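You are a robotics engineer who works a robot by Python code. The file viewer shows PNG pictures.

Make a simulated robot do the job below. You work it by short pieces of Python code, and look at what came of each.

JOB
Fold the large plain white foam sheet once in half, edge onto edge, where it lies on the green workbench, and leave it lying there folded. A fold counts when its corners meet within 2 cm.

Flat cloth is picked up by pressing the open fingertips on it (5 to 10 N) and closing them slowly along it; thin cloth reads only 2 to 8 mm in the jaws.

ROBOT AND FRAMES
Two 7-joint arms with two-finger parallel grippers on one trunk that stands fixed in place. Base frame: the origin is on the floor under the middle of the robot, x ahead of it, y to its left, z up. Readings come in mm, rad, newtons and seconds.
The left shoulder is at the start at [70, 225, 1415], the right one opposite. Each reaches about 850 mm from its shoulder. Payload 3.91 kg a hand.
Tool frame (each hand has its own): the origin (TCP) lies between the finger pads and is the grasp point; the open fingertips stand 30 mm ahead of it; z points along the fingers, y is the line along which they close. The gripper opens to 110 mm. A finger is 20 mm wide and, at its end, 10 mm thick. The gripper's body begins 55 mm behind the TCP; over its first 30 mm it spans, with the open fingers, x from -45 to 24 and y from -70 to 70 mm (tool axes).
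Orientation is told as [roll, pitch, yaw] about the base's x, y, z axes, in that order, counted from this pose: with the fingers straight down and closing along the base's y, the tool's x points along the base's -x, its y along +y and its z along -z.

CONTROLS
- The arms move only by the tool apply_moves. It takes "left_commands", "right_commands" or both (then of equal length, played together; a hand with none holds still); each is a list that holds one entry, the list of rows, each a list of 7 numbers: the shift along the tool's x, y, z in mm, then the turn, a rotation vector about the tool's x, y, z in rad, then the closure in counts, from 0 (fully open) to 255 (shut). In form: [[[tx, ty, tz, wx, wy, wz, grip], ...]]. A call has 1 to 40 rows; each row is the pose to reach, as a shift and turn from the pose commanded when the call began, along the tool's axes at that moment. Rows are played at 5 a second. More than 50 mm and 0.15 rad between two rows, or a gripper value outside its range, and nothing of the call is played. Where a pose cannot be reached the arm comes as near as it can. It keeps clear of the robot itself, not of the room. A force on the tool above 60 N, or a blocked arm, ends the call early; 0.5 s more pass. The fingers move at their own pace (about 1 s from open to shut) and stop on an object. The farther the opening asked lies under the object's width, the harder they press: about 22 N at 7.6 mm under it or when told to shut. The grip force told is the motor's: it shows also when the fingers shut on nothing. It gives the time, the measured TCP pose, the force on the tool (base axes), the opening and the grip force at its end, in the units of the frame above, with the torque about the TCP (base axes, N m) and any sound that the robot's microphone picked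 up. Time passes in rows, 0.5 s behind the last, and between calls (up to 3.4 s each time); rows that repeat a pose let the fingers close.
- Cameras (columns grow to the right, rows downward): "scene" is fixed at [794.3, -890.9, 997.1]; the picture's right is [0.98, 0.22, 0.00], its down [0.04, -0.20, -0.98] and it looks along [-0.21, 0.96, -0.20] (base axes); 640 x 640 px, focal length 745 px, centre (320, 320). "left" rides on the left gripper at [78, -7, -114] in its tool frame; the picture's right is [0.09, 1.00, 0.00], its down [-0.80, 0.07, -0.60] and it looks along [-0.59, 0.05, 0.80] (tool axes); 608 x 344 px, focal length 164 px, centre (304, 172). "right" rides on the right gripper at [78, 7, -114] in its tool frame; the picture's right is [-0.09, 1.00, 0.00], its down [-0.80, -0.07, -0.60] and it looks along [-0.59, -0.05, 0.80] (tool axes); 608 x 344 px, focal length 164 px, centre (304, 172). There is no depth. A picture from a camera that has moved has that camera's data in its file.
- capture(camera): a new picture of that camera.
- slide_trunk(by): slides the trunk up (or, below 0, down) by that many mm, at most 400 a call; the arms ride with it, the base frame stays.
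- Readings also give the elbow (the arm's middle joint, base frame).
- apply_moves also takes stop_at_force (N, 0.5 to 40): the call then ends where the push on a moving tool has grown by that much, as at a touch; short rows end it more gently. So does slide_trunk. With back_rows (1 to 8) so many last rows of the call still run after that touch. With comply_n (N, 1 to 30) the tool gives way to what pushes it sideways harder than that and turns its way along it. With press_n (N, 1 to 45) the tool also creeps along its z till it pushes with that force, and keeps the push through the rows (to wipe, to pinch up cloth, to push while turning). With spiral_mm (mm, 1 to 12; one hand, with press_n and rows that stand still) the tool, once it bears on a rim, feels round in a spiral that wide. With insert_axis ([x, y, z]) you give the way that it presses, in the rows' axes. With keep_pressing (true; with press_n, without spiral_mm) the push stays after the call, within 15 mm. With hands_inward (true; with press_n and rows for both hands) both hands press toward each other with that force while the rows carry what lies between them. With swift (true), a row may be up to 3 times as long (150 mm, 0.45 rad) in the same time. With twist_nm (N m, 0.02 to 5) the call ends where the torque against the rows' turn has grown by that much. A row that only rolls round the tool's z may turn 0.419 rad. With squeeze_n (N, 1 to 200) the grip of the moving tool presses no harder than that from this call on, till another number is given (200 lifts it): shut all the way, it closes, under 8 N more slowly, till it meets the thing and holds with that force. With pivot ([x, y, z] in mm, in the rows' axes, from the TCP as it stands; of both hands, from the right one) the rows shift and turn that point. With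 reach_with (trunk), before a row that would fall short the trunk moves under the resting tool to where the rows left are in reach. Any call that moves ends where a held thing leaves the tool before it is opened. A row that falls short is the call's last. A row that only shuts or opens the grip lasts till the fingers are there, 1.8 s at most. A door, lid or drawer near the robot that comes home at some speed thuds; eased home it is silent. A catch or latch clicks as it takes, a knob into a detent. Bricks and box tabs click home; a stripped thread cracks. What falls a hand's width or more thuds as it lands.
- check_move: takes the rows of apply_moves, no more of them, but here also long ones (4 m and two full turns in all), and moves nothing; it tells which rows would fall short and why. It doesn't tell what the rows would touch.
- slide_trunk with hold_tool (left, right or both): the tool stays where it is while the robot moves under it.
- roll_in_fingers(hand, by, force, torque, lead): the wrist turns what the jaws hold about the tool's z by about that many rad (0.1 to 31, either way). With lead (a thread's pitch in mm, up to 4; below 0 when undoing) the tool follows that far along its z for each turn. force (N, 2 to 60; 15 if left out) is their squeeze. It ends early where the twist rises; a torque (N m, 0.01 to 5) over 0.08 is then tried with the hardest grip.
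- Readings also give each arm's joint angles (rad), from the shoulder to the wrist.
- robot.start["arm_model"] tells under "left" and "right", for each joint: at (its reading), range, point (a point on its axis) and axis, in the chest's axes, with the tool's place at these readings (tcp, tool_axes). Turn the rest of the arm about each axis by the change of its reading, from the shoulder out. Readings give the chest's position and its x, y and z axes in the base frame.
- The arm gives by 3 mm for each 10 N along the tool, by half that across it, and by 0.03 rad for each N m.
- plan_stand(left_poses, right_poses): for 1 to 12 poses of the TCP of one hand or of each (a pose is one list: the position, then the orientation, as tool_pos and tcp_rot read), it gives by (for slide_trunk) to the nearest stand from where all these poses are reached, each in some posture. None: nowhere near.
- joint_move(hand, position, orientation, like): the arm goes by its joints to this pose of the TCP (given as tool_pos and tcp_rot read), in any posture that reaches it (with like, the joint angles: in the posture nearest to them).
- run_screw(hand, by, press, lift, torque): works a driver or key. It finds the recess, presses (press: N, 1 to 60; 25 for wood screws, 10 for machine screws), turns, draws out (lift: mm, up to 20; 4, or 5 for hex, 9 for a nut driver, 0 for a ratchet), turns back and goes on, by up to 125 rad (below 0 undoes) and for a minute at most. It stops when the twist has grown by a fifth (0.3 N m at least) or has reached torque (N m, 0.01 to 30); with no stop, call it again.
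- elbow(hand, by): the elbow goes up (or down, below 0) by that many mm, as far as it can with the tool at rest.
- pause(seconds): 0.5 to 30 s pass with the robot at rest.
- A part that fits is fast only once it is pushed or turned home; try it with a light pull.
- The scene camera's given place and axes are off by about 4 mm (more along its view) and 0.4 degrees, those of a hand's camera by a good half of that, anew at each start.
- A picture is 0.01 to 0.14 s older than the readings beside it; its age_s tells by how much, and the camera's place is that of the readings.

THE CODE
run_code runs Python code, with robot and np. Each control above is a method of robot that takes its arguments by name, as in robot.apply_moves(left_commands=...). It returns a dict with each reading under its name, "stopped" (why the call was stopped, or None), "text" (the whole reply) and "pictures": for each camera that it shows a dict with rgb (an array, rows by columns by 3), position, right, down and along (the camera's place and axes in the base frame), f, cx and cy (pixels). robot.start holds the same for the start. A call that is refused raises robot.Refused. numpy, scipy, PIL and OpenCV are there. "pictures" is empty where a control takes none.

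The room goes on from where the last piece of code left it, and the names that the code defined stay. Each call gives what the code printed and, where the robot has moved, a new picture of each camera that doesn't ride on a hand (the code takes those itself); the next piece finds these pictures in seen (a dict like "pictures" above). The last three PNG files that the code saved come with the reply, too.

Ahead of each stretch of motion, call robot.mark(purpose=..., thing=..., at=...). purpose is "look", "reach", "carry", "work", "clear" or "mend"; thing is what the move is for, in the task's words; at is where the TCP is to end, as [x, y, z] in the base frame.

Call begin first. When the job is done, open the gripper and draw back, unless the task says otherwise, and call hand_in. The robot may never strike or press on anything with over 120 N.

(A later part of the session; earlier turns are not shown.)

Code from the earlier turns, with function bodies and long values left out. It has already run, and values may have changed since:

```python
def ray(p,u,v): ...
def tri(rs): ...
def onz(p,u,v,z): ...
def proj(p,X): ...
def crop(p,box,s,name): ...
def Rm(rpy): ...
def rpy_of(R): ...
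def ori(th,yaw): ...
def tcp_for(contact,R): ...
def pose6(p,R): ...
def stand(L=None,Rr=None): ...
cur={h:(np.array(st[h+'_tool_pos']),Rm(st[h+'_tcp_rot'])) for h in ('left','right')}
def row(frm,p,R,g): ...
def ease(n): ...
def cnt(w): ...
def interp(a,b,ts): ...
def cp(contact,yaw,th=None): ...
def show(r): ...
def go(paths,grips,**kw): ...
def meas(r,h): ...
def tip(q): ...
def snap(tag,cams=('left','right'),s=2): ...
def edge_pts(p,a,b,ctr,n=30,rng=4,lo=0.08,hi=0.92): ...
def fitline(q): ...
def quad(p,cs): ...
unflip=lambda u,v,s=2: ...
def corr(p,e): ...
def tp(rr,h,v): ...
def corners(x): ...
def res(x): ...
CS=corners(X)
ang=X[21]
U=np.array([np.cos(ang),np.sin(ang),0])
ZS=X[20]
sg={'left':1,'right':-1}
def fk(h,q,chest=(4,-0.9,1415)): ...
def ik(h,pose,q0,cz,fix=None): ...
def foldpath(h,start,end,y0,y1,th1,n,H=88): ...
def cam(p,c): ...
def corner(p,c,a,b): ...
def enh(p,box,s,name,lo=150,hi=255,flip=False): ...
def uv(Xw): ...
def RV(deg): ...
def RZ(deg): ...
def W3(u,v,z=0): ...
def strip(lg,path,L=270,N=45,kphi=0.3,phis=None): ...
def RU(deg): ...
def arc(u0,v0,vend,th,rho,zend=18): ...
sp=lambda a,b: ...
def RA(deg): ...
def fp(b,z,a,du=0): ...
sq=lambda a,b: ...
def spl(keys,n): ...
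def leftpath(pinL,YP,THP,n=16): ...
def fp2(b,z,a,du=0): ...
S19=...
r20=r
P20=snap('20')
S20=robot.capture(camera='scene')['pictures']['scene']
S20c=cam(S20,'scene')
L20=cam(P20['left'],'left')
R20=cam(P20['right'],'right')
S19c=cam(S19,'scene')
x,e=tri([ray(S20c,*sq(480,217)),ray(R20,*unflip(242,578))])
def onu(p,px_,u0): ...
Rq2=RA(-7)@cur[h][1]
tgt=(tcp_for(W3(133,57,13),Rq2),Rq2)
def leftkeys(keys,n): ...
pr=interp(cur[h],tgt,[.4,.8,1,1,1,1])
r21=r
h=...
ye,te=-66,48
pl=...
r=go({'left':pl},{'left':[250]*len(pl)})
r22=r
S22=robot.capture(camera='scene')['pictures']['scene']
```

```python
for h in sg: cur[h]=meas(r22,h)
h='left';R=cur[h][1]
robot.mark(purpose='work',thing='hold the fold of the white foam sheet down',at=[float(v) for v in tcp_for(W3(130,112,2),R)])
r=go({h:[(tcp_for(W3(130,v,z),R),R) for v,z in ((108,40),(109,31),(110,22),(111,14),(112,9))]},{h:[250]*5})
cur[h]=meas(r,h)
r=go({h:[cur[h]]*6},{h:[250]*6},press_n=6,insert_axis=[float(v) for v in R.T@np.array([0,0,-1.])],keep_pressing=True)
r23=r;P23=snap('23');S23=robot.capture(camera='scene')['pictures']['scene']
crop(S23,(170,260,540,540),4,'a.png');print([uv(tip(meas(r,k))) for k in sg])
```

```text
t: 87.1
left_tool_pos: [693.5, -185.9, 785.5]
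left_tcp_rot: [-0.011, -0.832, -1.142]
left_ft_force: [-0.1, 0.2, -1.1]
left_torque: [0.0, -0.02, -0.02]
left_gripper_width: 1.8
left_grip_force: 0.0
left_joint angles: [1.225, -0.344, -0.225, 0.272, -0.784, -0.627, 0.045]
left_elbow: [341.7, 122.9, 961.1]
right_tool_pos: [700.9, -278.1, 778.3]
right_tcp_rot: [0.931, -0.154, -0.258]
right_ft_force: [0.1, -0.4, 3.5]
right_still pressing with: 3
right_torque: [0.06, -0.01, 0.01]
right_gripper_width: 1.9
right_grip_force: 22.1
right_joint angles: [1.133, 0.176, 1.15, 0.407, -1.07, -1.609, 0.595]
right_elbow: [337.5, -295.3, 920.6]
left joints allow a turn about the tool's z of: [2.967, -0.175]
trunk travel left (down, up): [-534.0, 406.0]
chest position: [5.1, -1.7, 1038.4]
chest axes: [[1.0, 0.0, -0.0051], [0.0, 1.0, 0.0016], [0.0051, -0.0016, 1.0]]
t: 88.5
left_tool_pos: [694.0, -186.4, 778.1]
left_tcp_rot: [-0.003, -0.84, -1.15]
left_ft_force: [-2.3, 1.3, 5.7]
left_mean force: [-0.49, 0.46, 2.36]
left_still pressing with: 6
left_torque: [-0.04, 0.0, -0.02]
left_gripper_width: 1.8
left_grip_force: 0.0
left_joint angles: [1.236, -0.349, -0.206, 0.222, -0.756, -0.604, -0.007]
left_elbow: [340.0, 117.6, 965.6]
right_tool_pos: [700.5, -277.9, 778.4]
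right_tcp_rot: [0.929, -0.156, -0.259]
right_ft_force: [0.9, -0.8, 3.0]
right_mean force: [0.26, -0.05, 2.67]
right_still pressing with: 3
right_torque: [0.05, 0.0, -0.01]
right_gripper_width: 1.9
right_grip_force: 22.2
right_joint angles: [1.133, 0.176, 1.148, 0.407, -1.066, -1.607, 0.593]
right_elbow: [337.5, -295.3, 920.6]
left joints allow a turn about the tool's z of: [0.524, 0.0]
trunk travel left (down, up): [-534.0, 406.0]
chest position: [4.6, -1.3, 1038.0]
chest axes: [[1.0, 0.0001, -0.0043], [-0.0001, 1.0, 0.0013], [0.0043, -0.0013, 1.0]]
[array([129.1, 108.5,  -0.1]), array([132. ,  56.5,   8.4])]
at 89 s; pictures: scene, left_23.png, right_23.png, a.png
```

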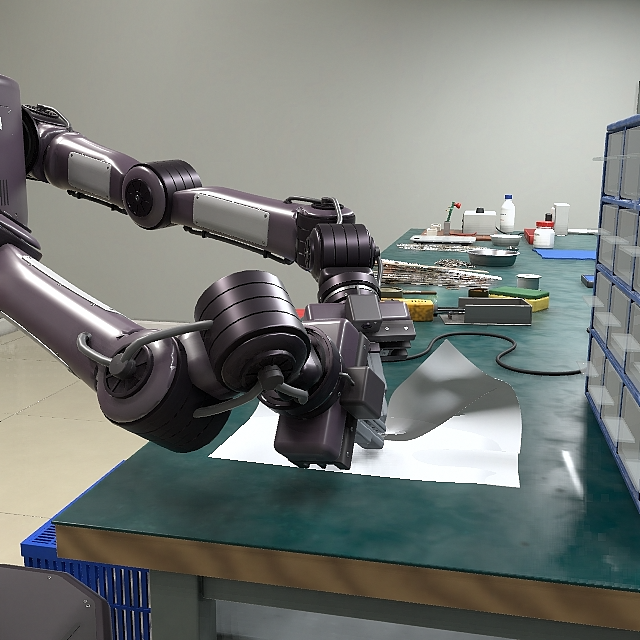

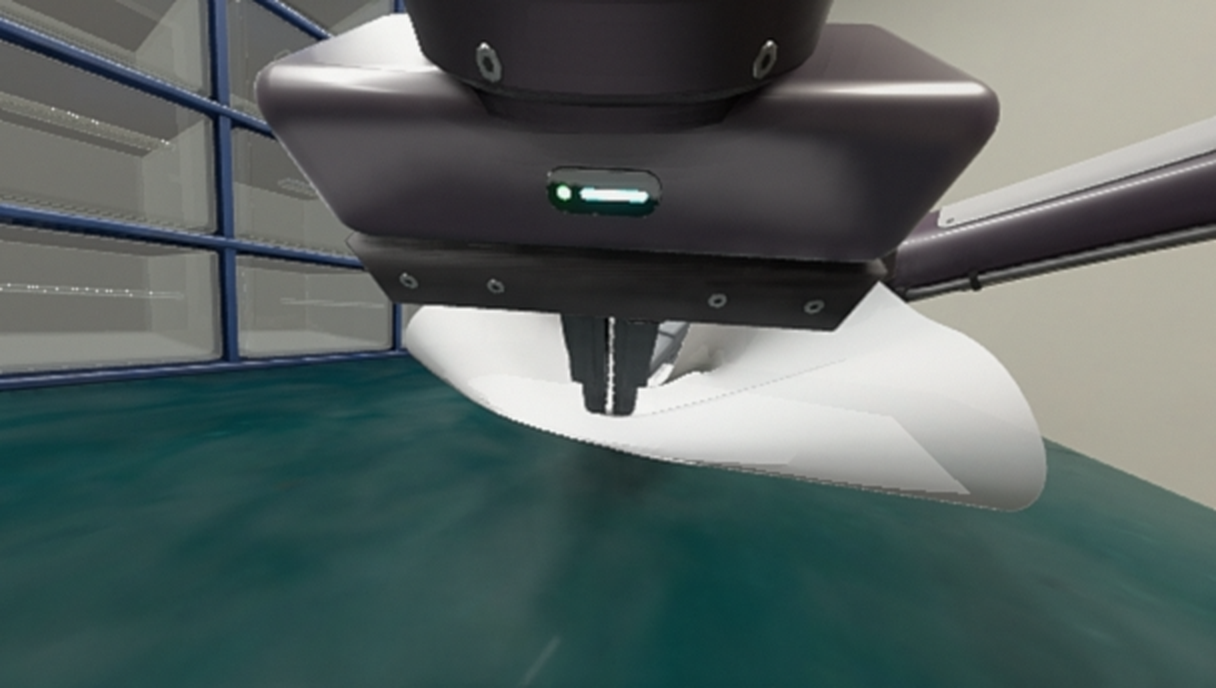

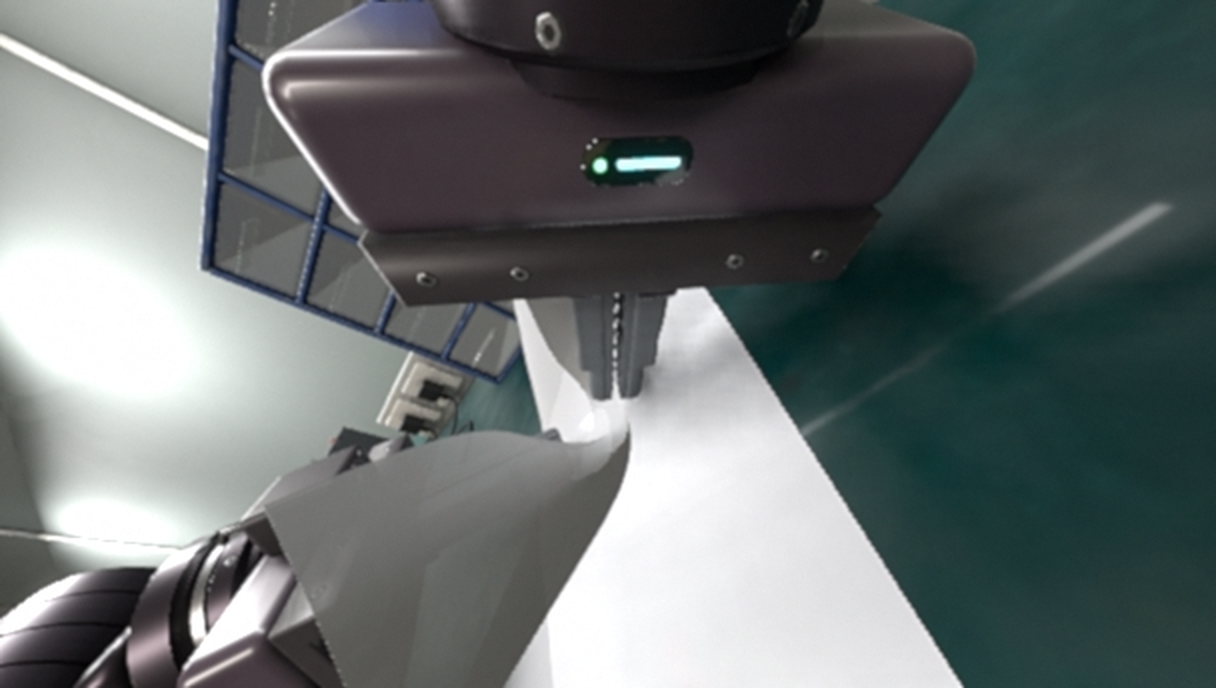

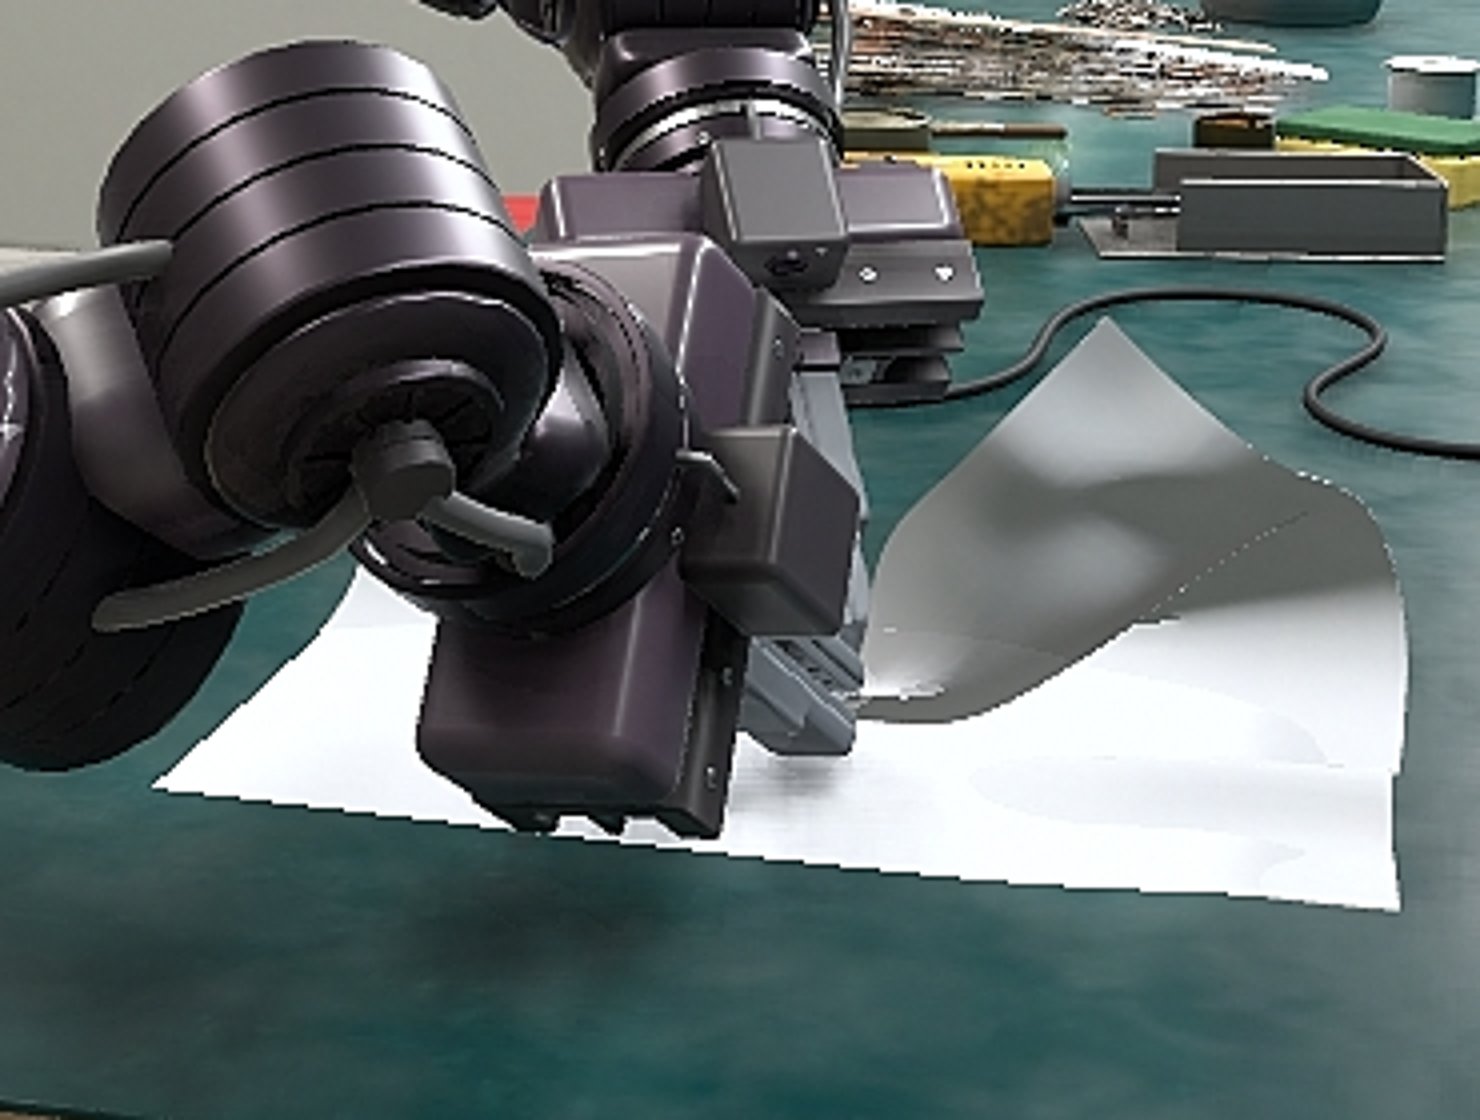

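```python
for h in sg: cur[h]=meas(r23,h)
h='right';p0,R=cur[h];ty,tz=R[:,1],R[:,2];print(ty,tz)
steps=[(3,4,0),(6,12,0),(10,18,0),(13,22,3),(14,22,12),(15,22,26),(16,22,42),(18,22,55)]
path=[(p0+ty*a-tz*b+[0,0,1.5],R) for a,w,b in steps]
print(robot.check_move(right_commands=[[row(cur[h],*q,255) for q in path]])['text'])
robot.mark(purpose='clear',thing='edge of the white foam sheet',at=[float(v) for v in path[-1][0]])
r=go({h:path},{h:[cnt(s[1]) for s in steps]})
r24=r;P24=snap('24');S24=robot.capture(camera='scene')['pictures']['scene']
crop(S24,(170,260,540,540),4,'a.png');print([uv(tip(meas(r,k))) for k in sg])
```

```text
[0.033 0.611 0.791] [ 0.295  0.75  -0.591]
every row is in reach
t: 91.1
left_tool_pos: [694.3, -186.7, 778.1]
left_tcp_rot: [-0.003, -0.839, -1.147]
left_ft_force: [-1.3, 0.7, 6.3]
left_still pressing with: 6
left_torque: [-0.07, -0.05, 0.0]
left_gripper_width: 1.8
left_grip_force: 0.1
left_joint angles: [1.237, -0.351, -0.201, 0.213, -0.752, -0.6, -0.016]
left_elbow: [342.7, 116.2, 968.7]
right_tool_pos: [686.0, -307.5, 824.8]
right_tcp_rot: [0.932, -0.151, -0.259]
right_ft_force: [0.1, -0.3, 0.1]
right_torque: [0.01, 0.02, 0.0]
right_gripper_width: 21.7
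right_grip_force: 0.1
right_joint angles: [1.218, 0.248, 1.286, 0.349, -1.286, -1.775, 0.81]
right_elbow: [340.6, -317.1, 946.7]
right joints allow a turn about the tool's z of: [4.538, 0.0]
trunk travel left (down, up): [-534.0, 406.0]
chest position: [4.7, -2.3, 1039.2]
chest axes: [[1.0, 0.0, -0.0045], [0.0, 1.0, 0.0016], [0.0045, -0.0016, 1.0]]
[array([129.5, 108.3,  -0.1]), array([119.3,  26.1,  54.9])]
at 91 s; pictures: scene, left_24.png, right_24.png, a.png
```

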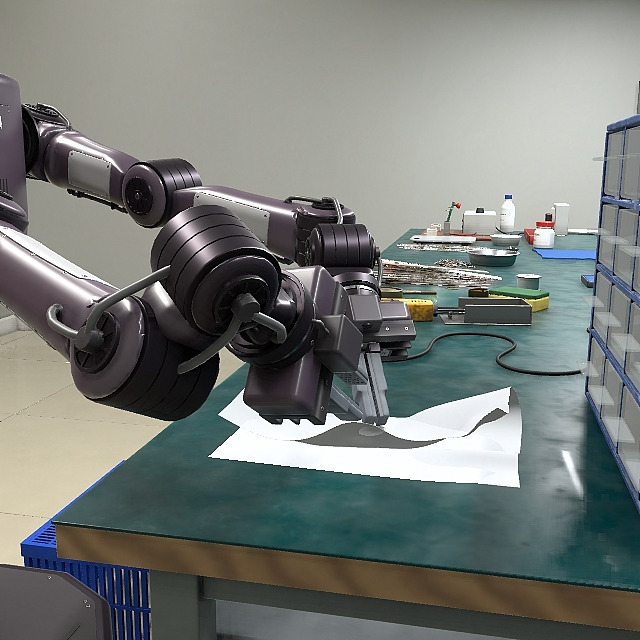

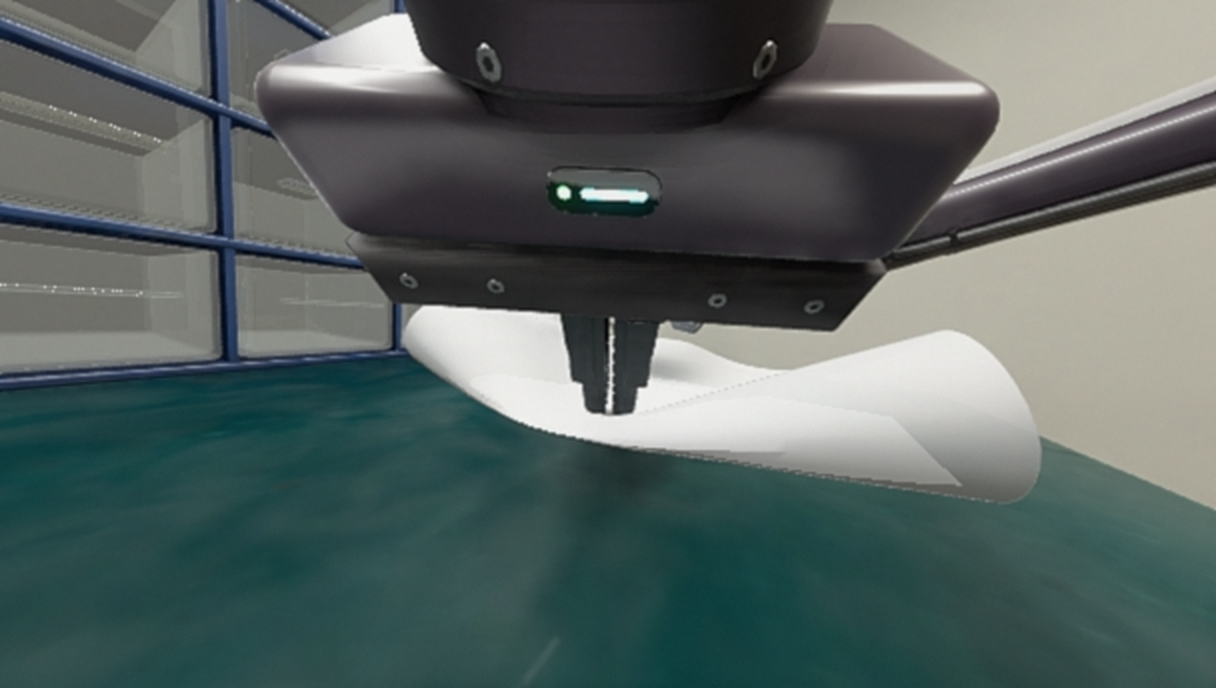

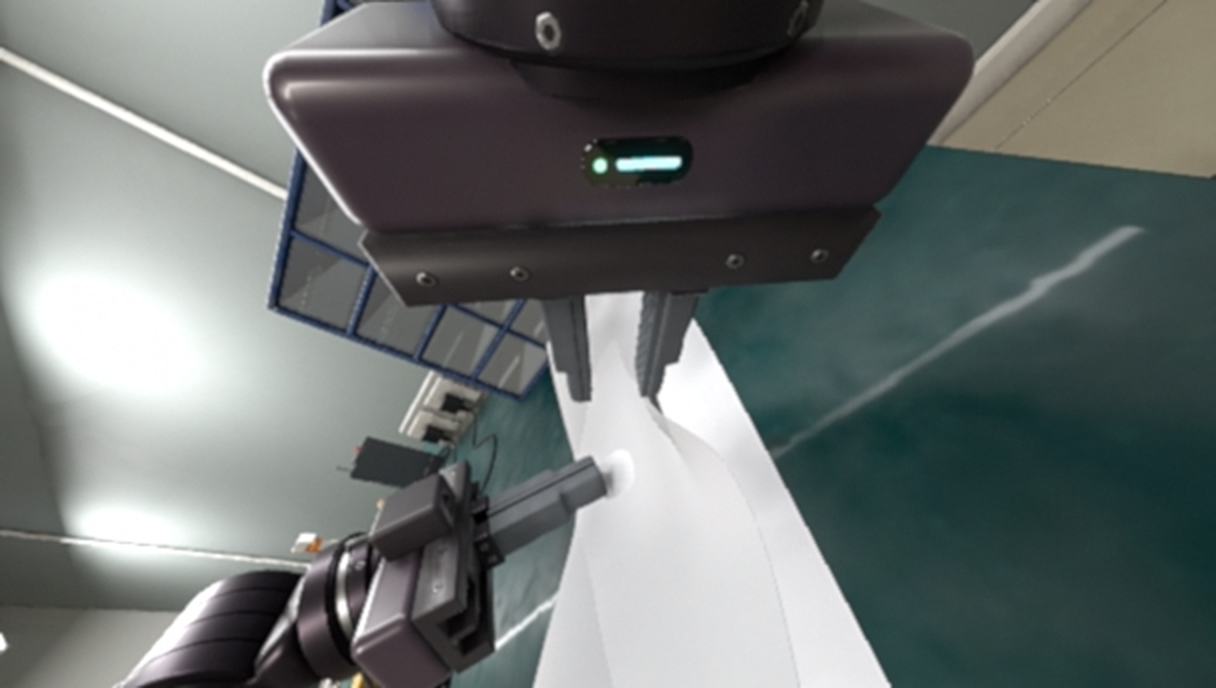

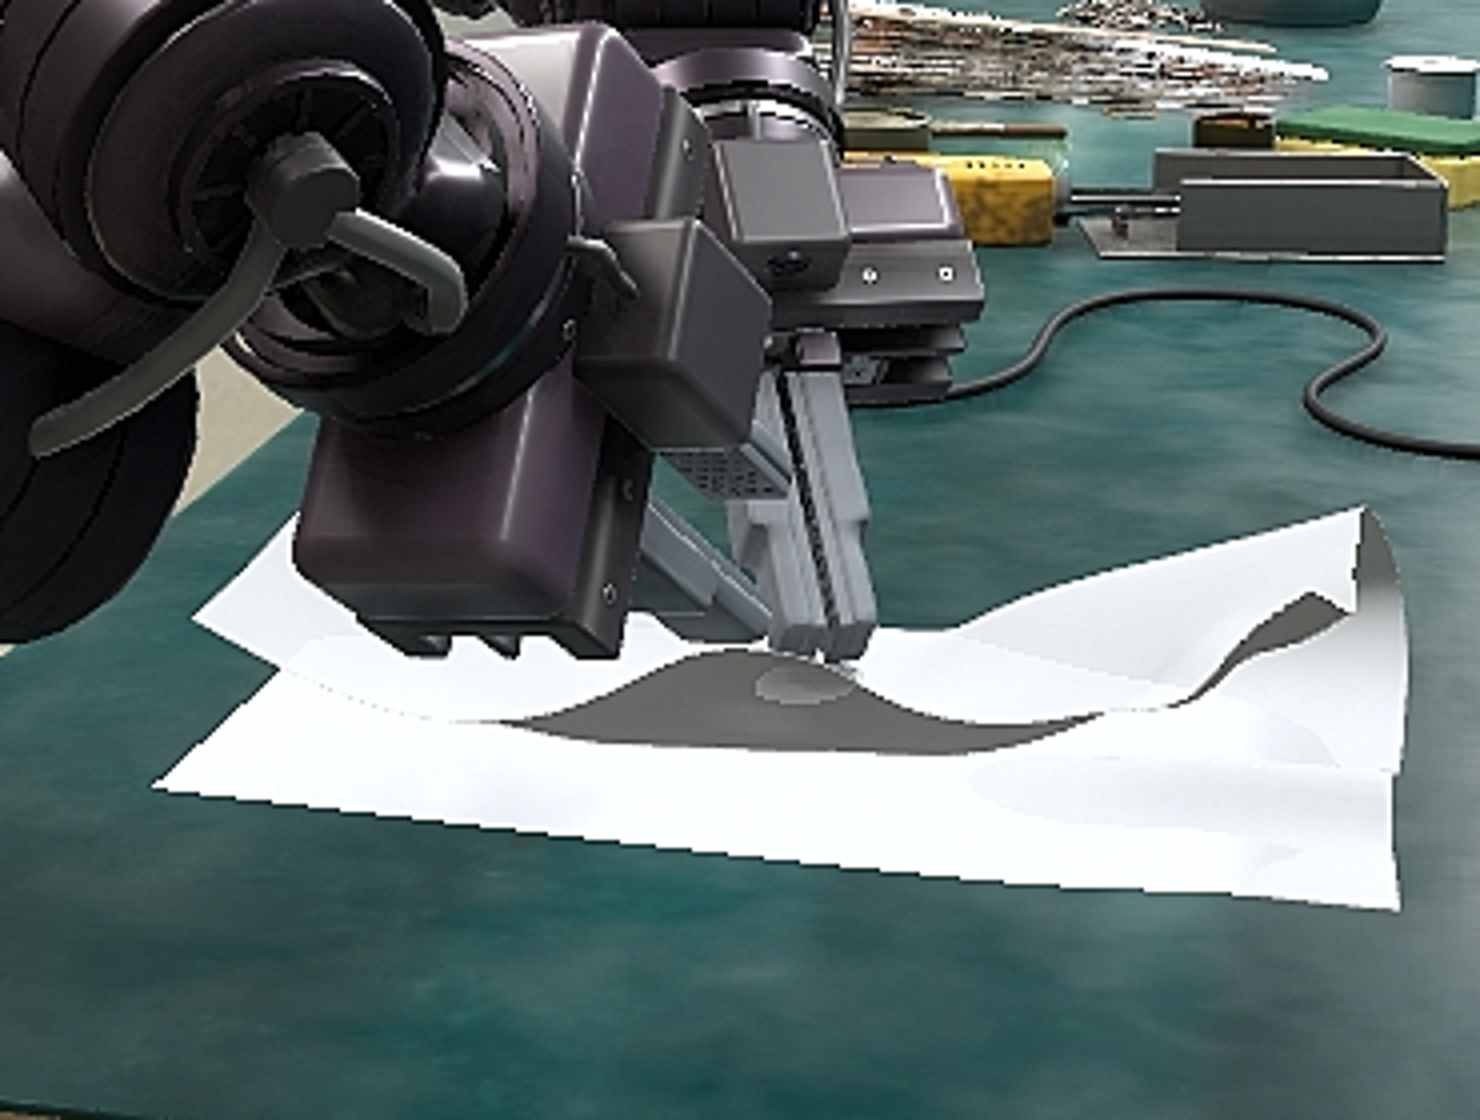

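```python
S24c=cam(S24,'scene');L24=cam(P24['left'],'left');R24=cam(P24['right'],'right')
cv=np.array([(192,617),(280,670),(350,702),(430,718),(500,720),(560,710),(620,688),(680,660),(740,648),(800,660),(860,690)])
tt=np.linspace(0,len(cv)-1,300);cvd=np.c_[np.interp(tt,range(len(cv)),cv[:,0]),np.interp(tt,range(len(cv)),cv[:,1])]
for q in [(800,686),(785,590),(757,510),(720,455)]:
    best=min(((tri([ray(R24,*unflip(*q)),ray(S24c,*sq(*c))])) for c in cvd),key=lambda t:t[1][0]);print(q,uv(best[0]),round(best[1][0],1))
print('B',[onu(S24c,sq(192,617),u0) for u0 in (0,5,10,15)])
print('fold base',[uv(onz(L24,*unflip(*q),ZS+3)) for q in [(1000,502),(800,475),(620,447),(520,422),(440,378)]])
for h in sg: cur[h]=meas(r24,h)
def rpath(keys,n): return leftkeys(keys,n)
c=uv(tip(cur['right']))
for y1,t1 in ((58,45),(50,45),(45,42)):
    a=cp(W3(195,118,48),y1,t1)
    seq=interp(cur['right'],a,ease(8))+[cp(W3(195,118,-2),y1,t1),cp(W3(195,118,30),y1,t1),cp(W3(252,120,40),25,46),cp(W3(252,120,-2),25,46)]
    print(y1,t1,robot.check_move(right_commands=[[row(cur['right'],*q,255) for q in seq]])['text'][:220])
```

```text
(800, 686) [20.2 -3.2 34.8] 0.1
(785, 590) [39.  -4.8 27.3] 0.1
(757, 510) [62.4 -3.9 22.3] 0.1
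(720, 455) [86.9  2.  22.5] 0.1
B [array([-0. , 23.5, 28.9]), array([ 5. , 12.3, 33.1]), array([10. ,  1.1, 37.2]), array([ 15. , -10.1,  41.3])]
fold base [array([  3.4, 109.8,   3. ]), array([ 51.5, 129.1,   3. ]), array([104. , 146.8,   3. ]), array([146. , 151.5,   3. ]), array([234.4, 129.1,   3. ])]
58 45 every row is in reach
50 45 every row is in reach
45 42 every row is in reach
at 91 s; pictures: scene
```

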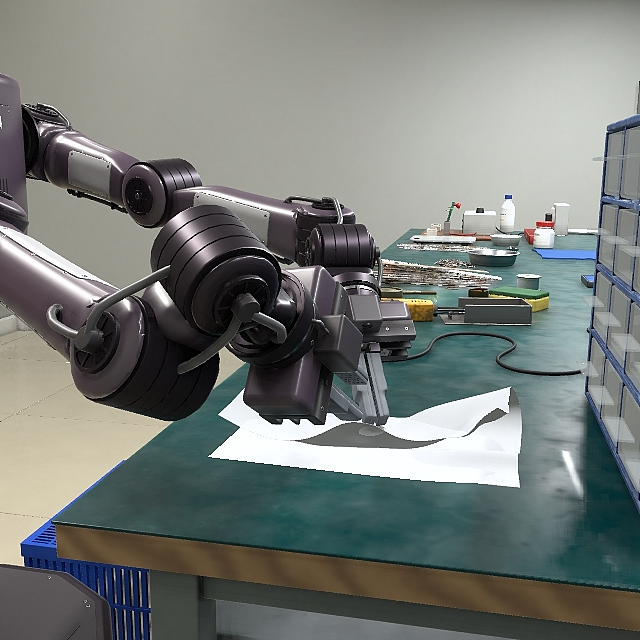

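```python
h='right';y1,t1=50,45
a=cp(W3(192,121,50),y1,t1);ts=ease(11)
path=[(p+np.array([0,0,12*np.sin(np.pi*t)]),R) for (p,R),t in zip(interp(cur[h],a,ts),ts)]
path+=[cp(W3(192,121,z),y1,t1) for z in (38,26,16,9)]
robot.mark(purpose='work',thing='press the fold of the white foam sheet flat',at=[float(v) for v in cp(W3(192,121,1),y1,t1)[0]])
chk=robot.check_move(right_commands=[[row(cur[h],*q,250) for q in path]])['text'];print(chk)
def press(h,n=6,f=6,g=250,keep=True):
    return go({h:[cur[h]]*n},{h:[g]*n},press_n=f,insert_axis=[float(v) for v in cur[h][1].T@np.array([0,0,-1.])],keep_pressing=keep)
if chk.startswith('every'):
    r=go({h:path},{h:[250]*len(path)});cur[h]=meas(r,h)
    r=press(h)
    r25=r;P25=snap('25');S25=robot.capture(camera='scene')['pictures']['scene']
    crop(S25,(170,260,540,540),4,'a.png');print([uv(tip(meas(r,k))) for k in sg])
```

```text
every row is in reach
t: 94.6
left_tool_pos: [694.3, -186.7, 778.1]
left_tcp_rot: [-0.003, -0.839, -1.149]
left_ft_force: [-1.7, 1.2, 5.4]
left_still pressing with: 6
left_torque: [-0.02, -0.02, 0.0]
left_gripper_width: 1.8
left_grip_force: 0.0
left_joint angles: [1.237, -0.351, -0.204, 0.216, -0.752, -0.602, -0.012]
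left_elbow: [341.0, 119.5, 966.6]
right_tool_pos: [754.8, -204.1, 790.1]
right_tcp_rot: [-0.001, -0.785, 0.881]
right_ft_force: [0.5, 0.1, -0.3]
right_torque: [-0.02, -0.02, 0.03]
right_gripper_width: 1.9
right_grip_force: 0.1
right_joint angles: [1.061, 0.103, 0.456, 0.595, -1.054, -1.121, -0.185]
right_elbow: [335.3, -266.2, 911.4]
right joints allow a turn about the tool's z of: [6.109, -4.887]
trunk travel left (down, up): [-534.0, 406.0]
chest position: [5.0, -1.5, 1038.4]
chest axes: [[1.0, 0.0, -0.0047], [0.0, 1.0, 0.0011], [0.0047, -0.0011, 1.0]]
t: 96.2
left_tool_pos: [694.1, -186.6, 778.1]
left_tcp_rot: [-0.002, -0.841, -1.15]
left_ft_force: [0.0, 0.6, 6.3]
left_mean force: [-0.79, 0.66, 5.45]
left_still pressing with: 6
left_torque: [-0.09, -0.06, 0.0]
left_gripper_width: 1.8
left_grip_force: 0.0
left_joint angles: [1.237, -0.353, -0.199, 0.211, -0.747, -0.6, -0.019]
left_elbow: [341.0, 119.5, 966.6]
right_tool_pos: [754.0, -205.2, 780.2]
right_tcp_rot: [-0.007, -0.792, 0.884]
right_ft_force: [0.0, 0.5, 5.9]
right_mean force: [0.06, 0.12, 1.77]
right_still pressing with: 6
right_torque: [0.11, -0.05, -0.02]
right_gripper_width: 1.9
right_grip_force: 0.2
right_joint angles: [1.047, 0.108, 0.445, 0.581, -1.033, -1.089, -0.213]
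right_elbow: [338.6, -263.3, 905.6]
right joints allow a turn about the tool's z of: [6.109, -4.887]
trunk travel left (down, up): [-534.0, 406.0]
chest position: [4.5, -0.4, 1039.7]
chest axes: [[1.0, 0.0, -0.0038], [0.0, 1.0, 0.0009], [0.0038, -0.0009, 1.0]]
[array([129.3, 108.3,  -0. ]), array([191.5, 119.1,   1.3])]
at 96 s; pictures: scene, left_25.png, right_25.png, a.png
```

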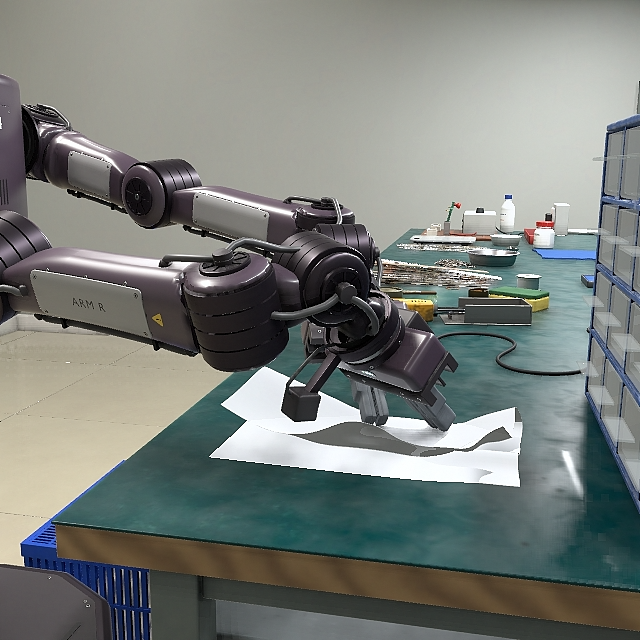

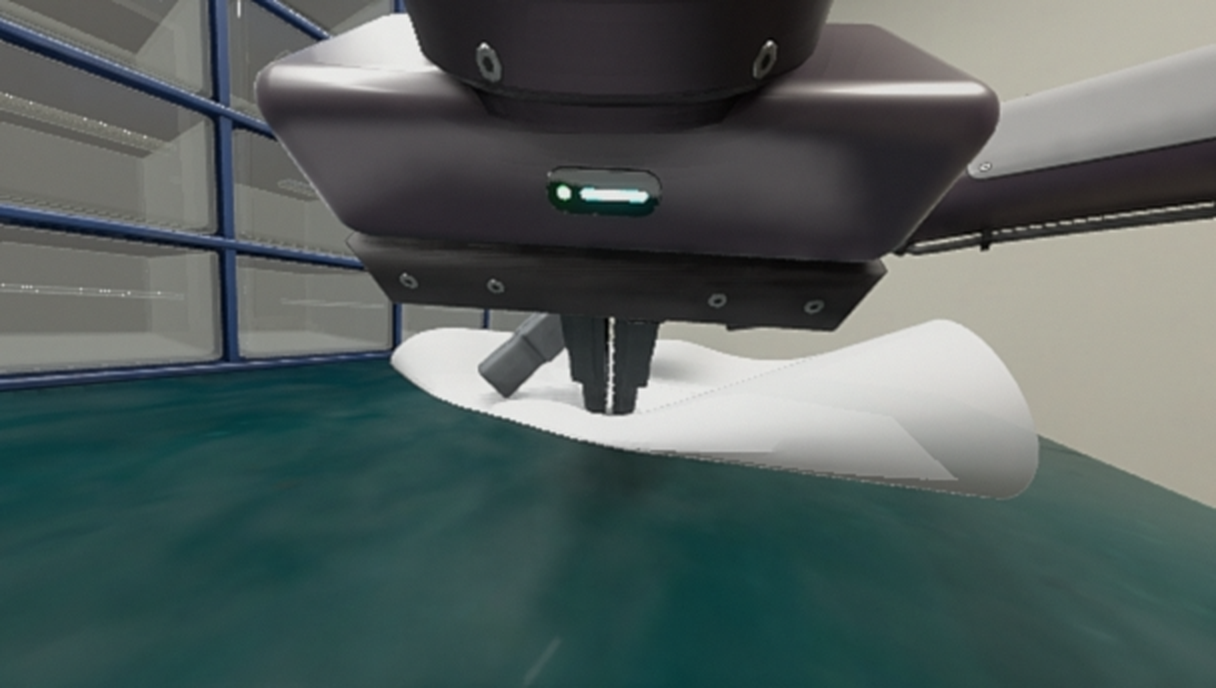

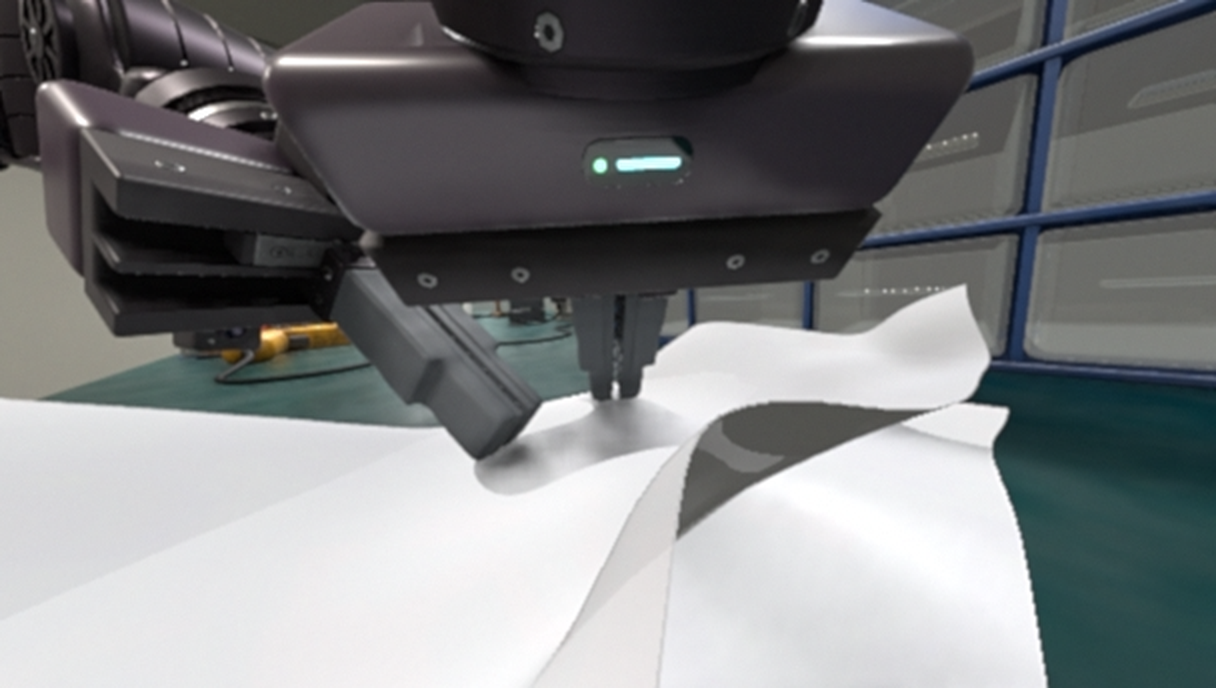

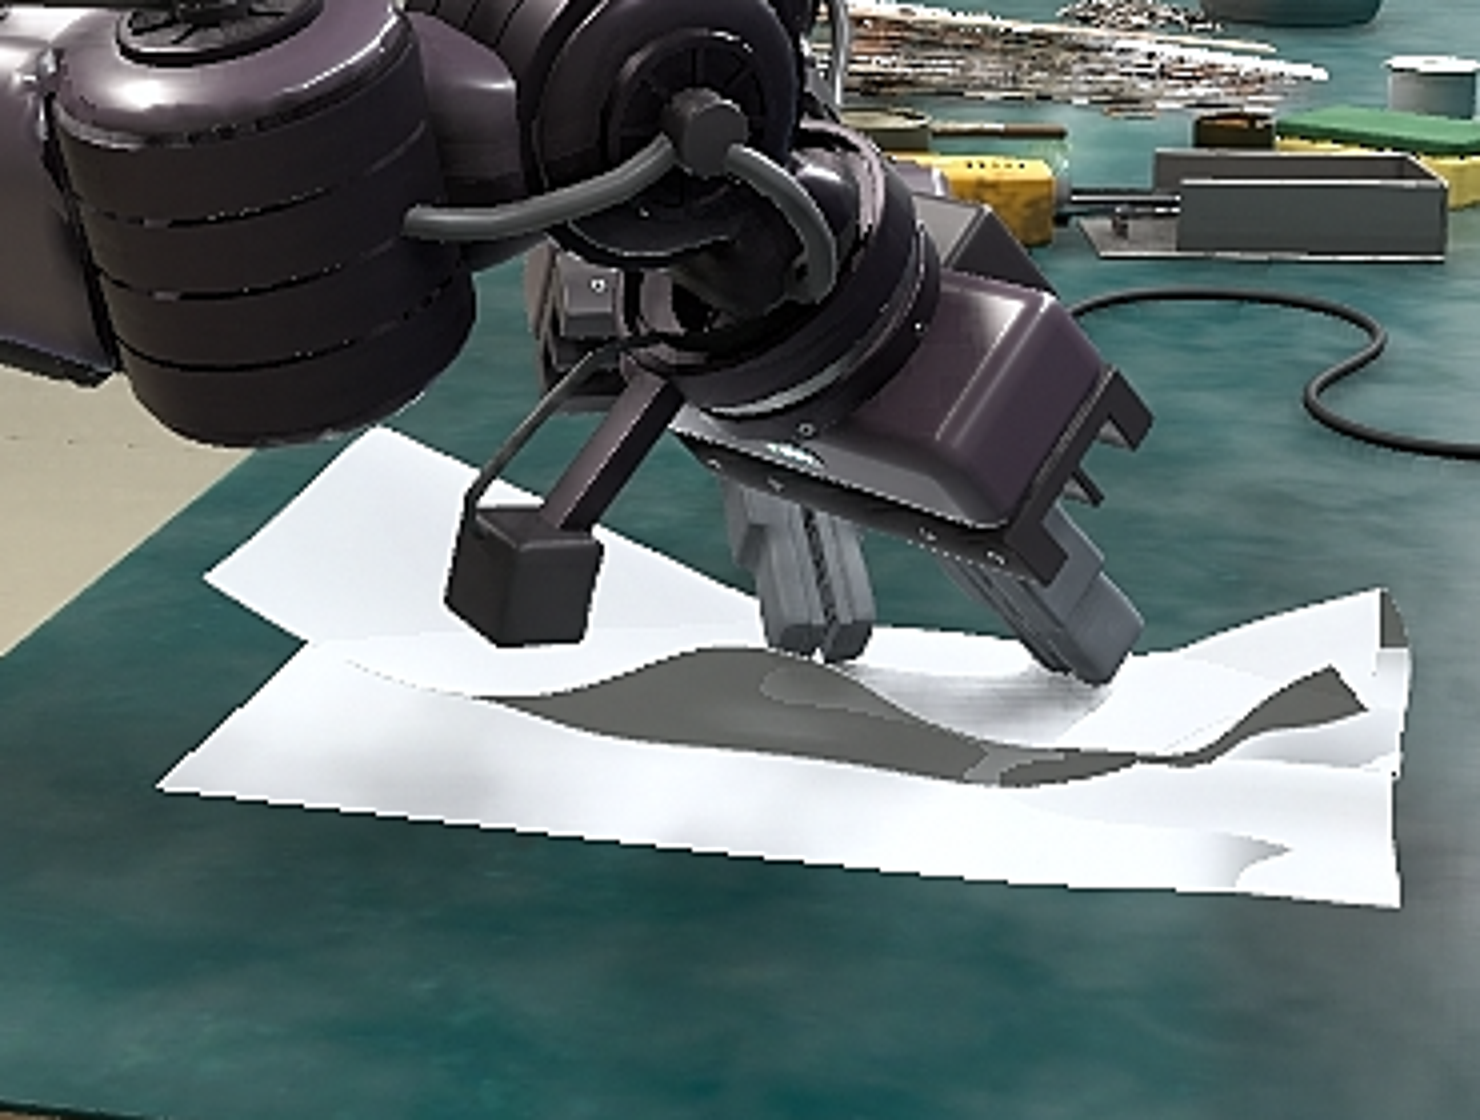

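```python
S25c=cam(S25,'scene');R25=cam(P25['right'],'right')
for n,a,b in (('C',(1332,667),(966,285)),('D',(1400,907),(1009,408)),('Cside',(1368,709),(991,357))):
    x,e=tri([ray(S25c,*sq(*a)),ray(R25,*unflip(*b))]);print(n,uv(x),np.round(e,1))
for h in sg: cur[h]=meas(r25,h)
h='left';c=uv(tip(cur[h]));yl=np.degrees(ang)-90
for tl in (42,):
    path=leftkeys([(c[0],c[1],c[2],-65.9,48.2),(c[0]-4,c[1]+3,22,-68,48),(100,118,52,-78,45),(62,121,66,-90,tl),(50,121,58,yl,tl)],10)+[cp(W3(50,121,z),yl,tl) for z in (47,35,24,15,10)]
    gs=[250,250]+[cnt(50)]*13
    chk=robot.check_move(left_commands=[[row(cur[h],*q,250) for q in path+[cp(W3(50,121,-3),yl,tl)]]])['text'];print(chk)
```

```text
C [253.1  12.5  46.4] [1. 1.]
D [269.1   0.3   2.8] [0.5 0.5]
Cside [259.1   8.5  30.7] [9.7 9.7]
every row is in reach
at 96 s; pictures: scene
```

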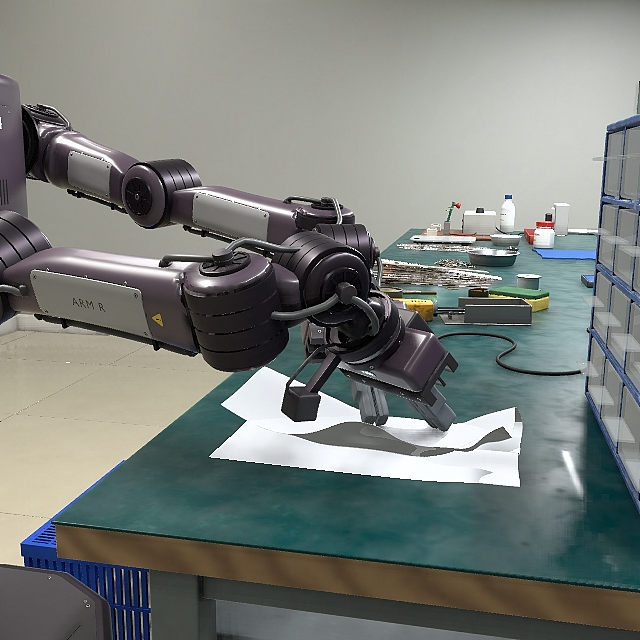

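```python
h='left';tl=42;uc=53
path=leftkeys([(c[0],c[1],c[2],-65.9,48.2),(c[0]-4,c[1]+3,22,-68,48),(100,118,54,-78,45),(65,121,70,-90,tl),(uc,121,61,yl,tl)],10)+[cp(W3(uc,121,z),yl,tl) for z in (49,37,26,17,11)]
robot.mark(purpose='work',thing='press the fold of the white foam sheet flat',at=[float(v) for v in cp(W3(uc,121,1),yl,tl)[0]])
r=go({h:path},{h:gs});cur[h]=meas(r,h)
r=press(h,7,8,cnt(50))
r26=r;P26=snap('26');S26=robot.capture(camera='scene')['pictures']['scene']
crop(S26,(170,260,540,540),4,'a.png');print([uv(tip(meas(r,k))) for k in sg])
```

```text
t: 100.3
left_tool_pos: [624.4, -168.0, 787.5]
left_tcp_rot: [-0.004, -0.728, -1.634]
left_ft_force: [0.3, 0.6, 0.5]
left_torque: [-0.01, -0.02, 0.02]
left_gripper_width: 50.2
left_grip_force: 0.0
left_joint angles: [1.257, -0.356, 0.173, 0.194, -1.042, -1.058, -0.354]
left_elbow: [344.1, 121.5, 966.2]
right_tool_pos: [754.5, -205.5, 780.2]
right_tcp_rot: [-0.004, -0.787, 0.881]
right_ft_force: [-1.6, 0.2, 5.5]
right_still pressing with: 6
right_torque: [0.08, 0.0, 0.01]
right_gripper_width: 1.9
right_grip_force: 0.6
right_joint angles: [1.051, 0.108, 0.447, 0.579, -1.037, -1.093, -0.209]
right_elbow: [336.8, -266.2, 905.1]
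left joints allow a turn about the tool's z of: [2.618, 0.0]
trunk travel left (down, up): [-534.0, 406.0]
chest position: [4.9, -1.2, 1038.0]
chest axes: [[1.0, 0.0, -0.0044], [0.0, 1.0, 0.0012], [0.0044, -0.0012, 1.0]]
t: 101.8
left_tool_pos: [622.9, -168.6, 781.0]
left_tcp_rot: [0.0, -0.734, -1.638]
left_ft_force: [-2.3, 0.7, 8.7]
left_mean force: [-0.93, 0.2, 4.84]
left_still pressing with: 8
left_torque: [-0.06, 0.07, -0.04]
left_gripper_width: 50.2
left_grip_force: 0.0
left_joint angles: [1.248, -0.354, 0.176, 0.182, -1.016, -1.047, -0.393]
left_elbow: [342.9, 124.4, 966.9]
right_tool_pos: [754.2, -205.4, 780.2]
right_tcp_rot: [-0.005, -0.787, 0.881]
right_ft_force: [-0.6, -0.8, 7.8]
right_mean force: [-1.14, -0.19, 5.67]
right_still pressing with: 6
right_torque: [0.07, -0.01, 0.0]
right_gripper_width: 1.9
right_grip_force: 0.8
right_joint angles: [1.051, 0.108, 0.443, 0.576, -1.028, -1.089, -0.215]
right_elbow: [336.8, -266.2, 905.1]
left joints allow a turn about the tool's z of: [2.443, 0.0]
trunk travel left (down, up): [-534.0, 406.0]
chest position: [2.5, -1.2, 1037.8]
chest axes: [[1.0, -0.0001, -0.0031], [0.0001, 1.0, 0.0009], [0.0031, -0.0009, 1.0]]
[array([ 49.7, 122.9,   1.3]), array([191.6, 118.8,   1.3])]
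at 102 s; pictures: scene, left_26.png, right_26.png, a.png
```

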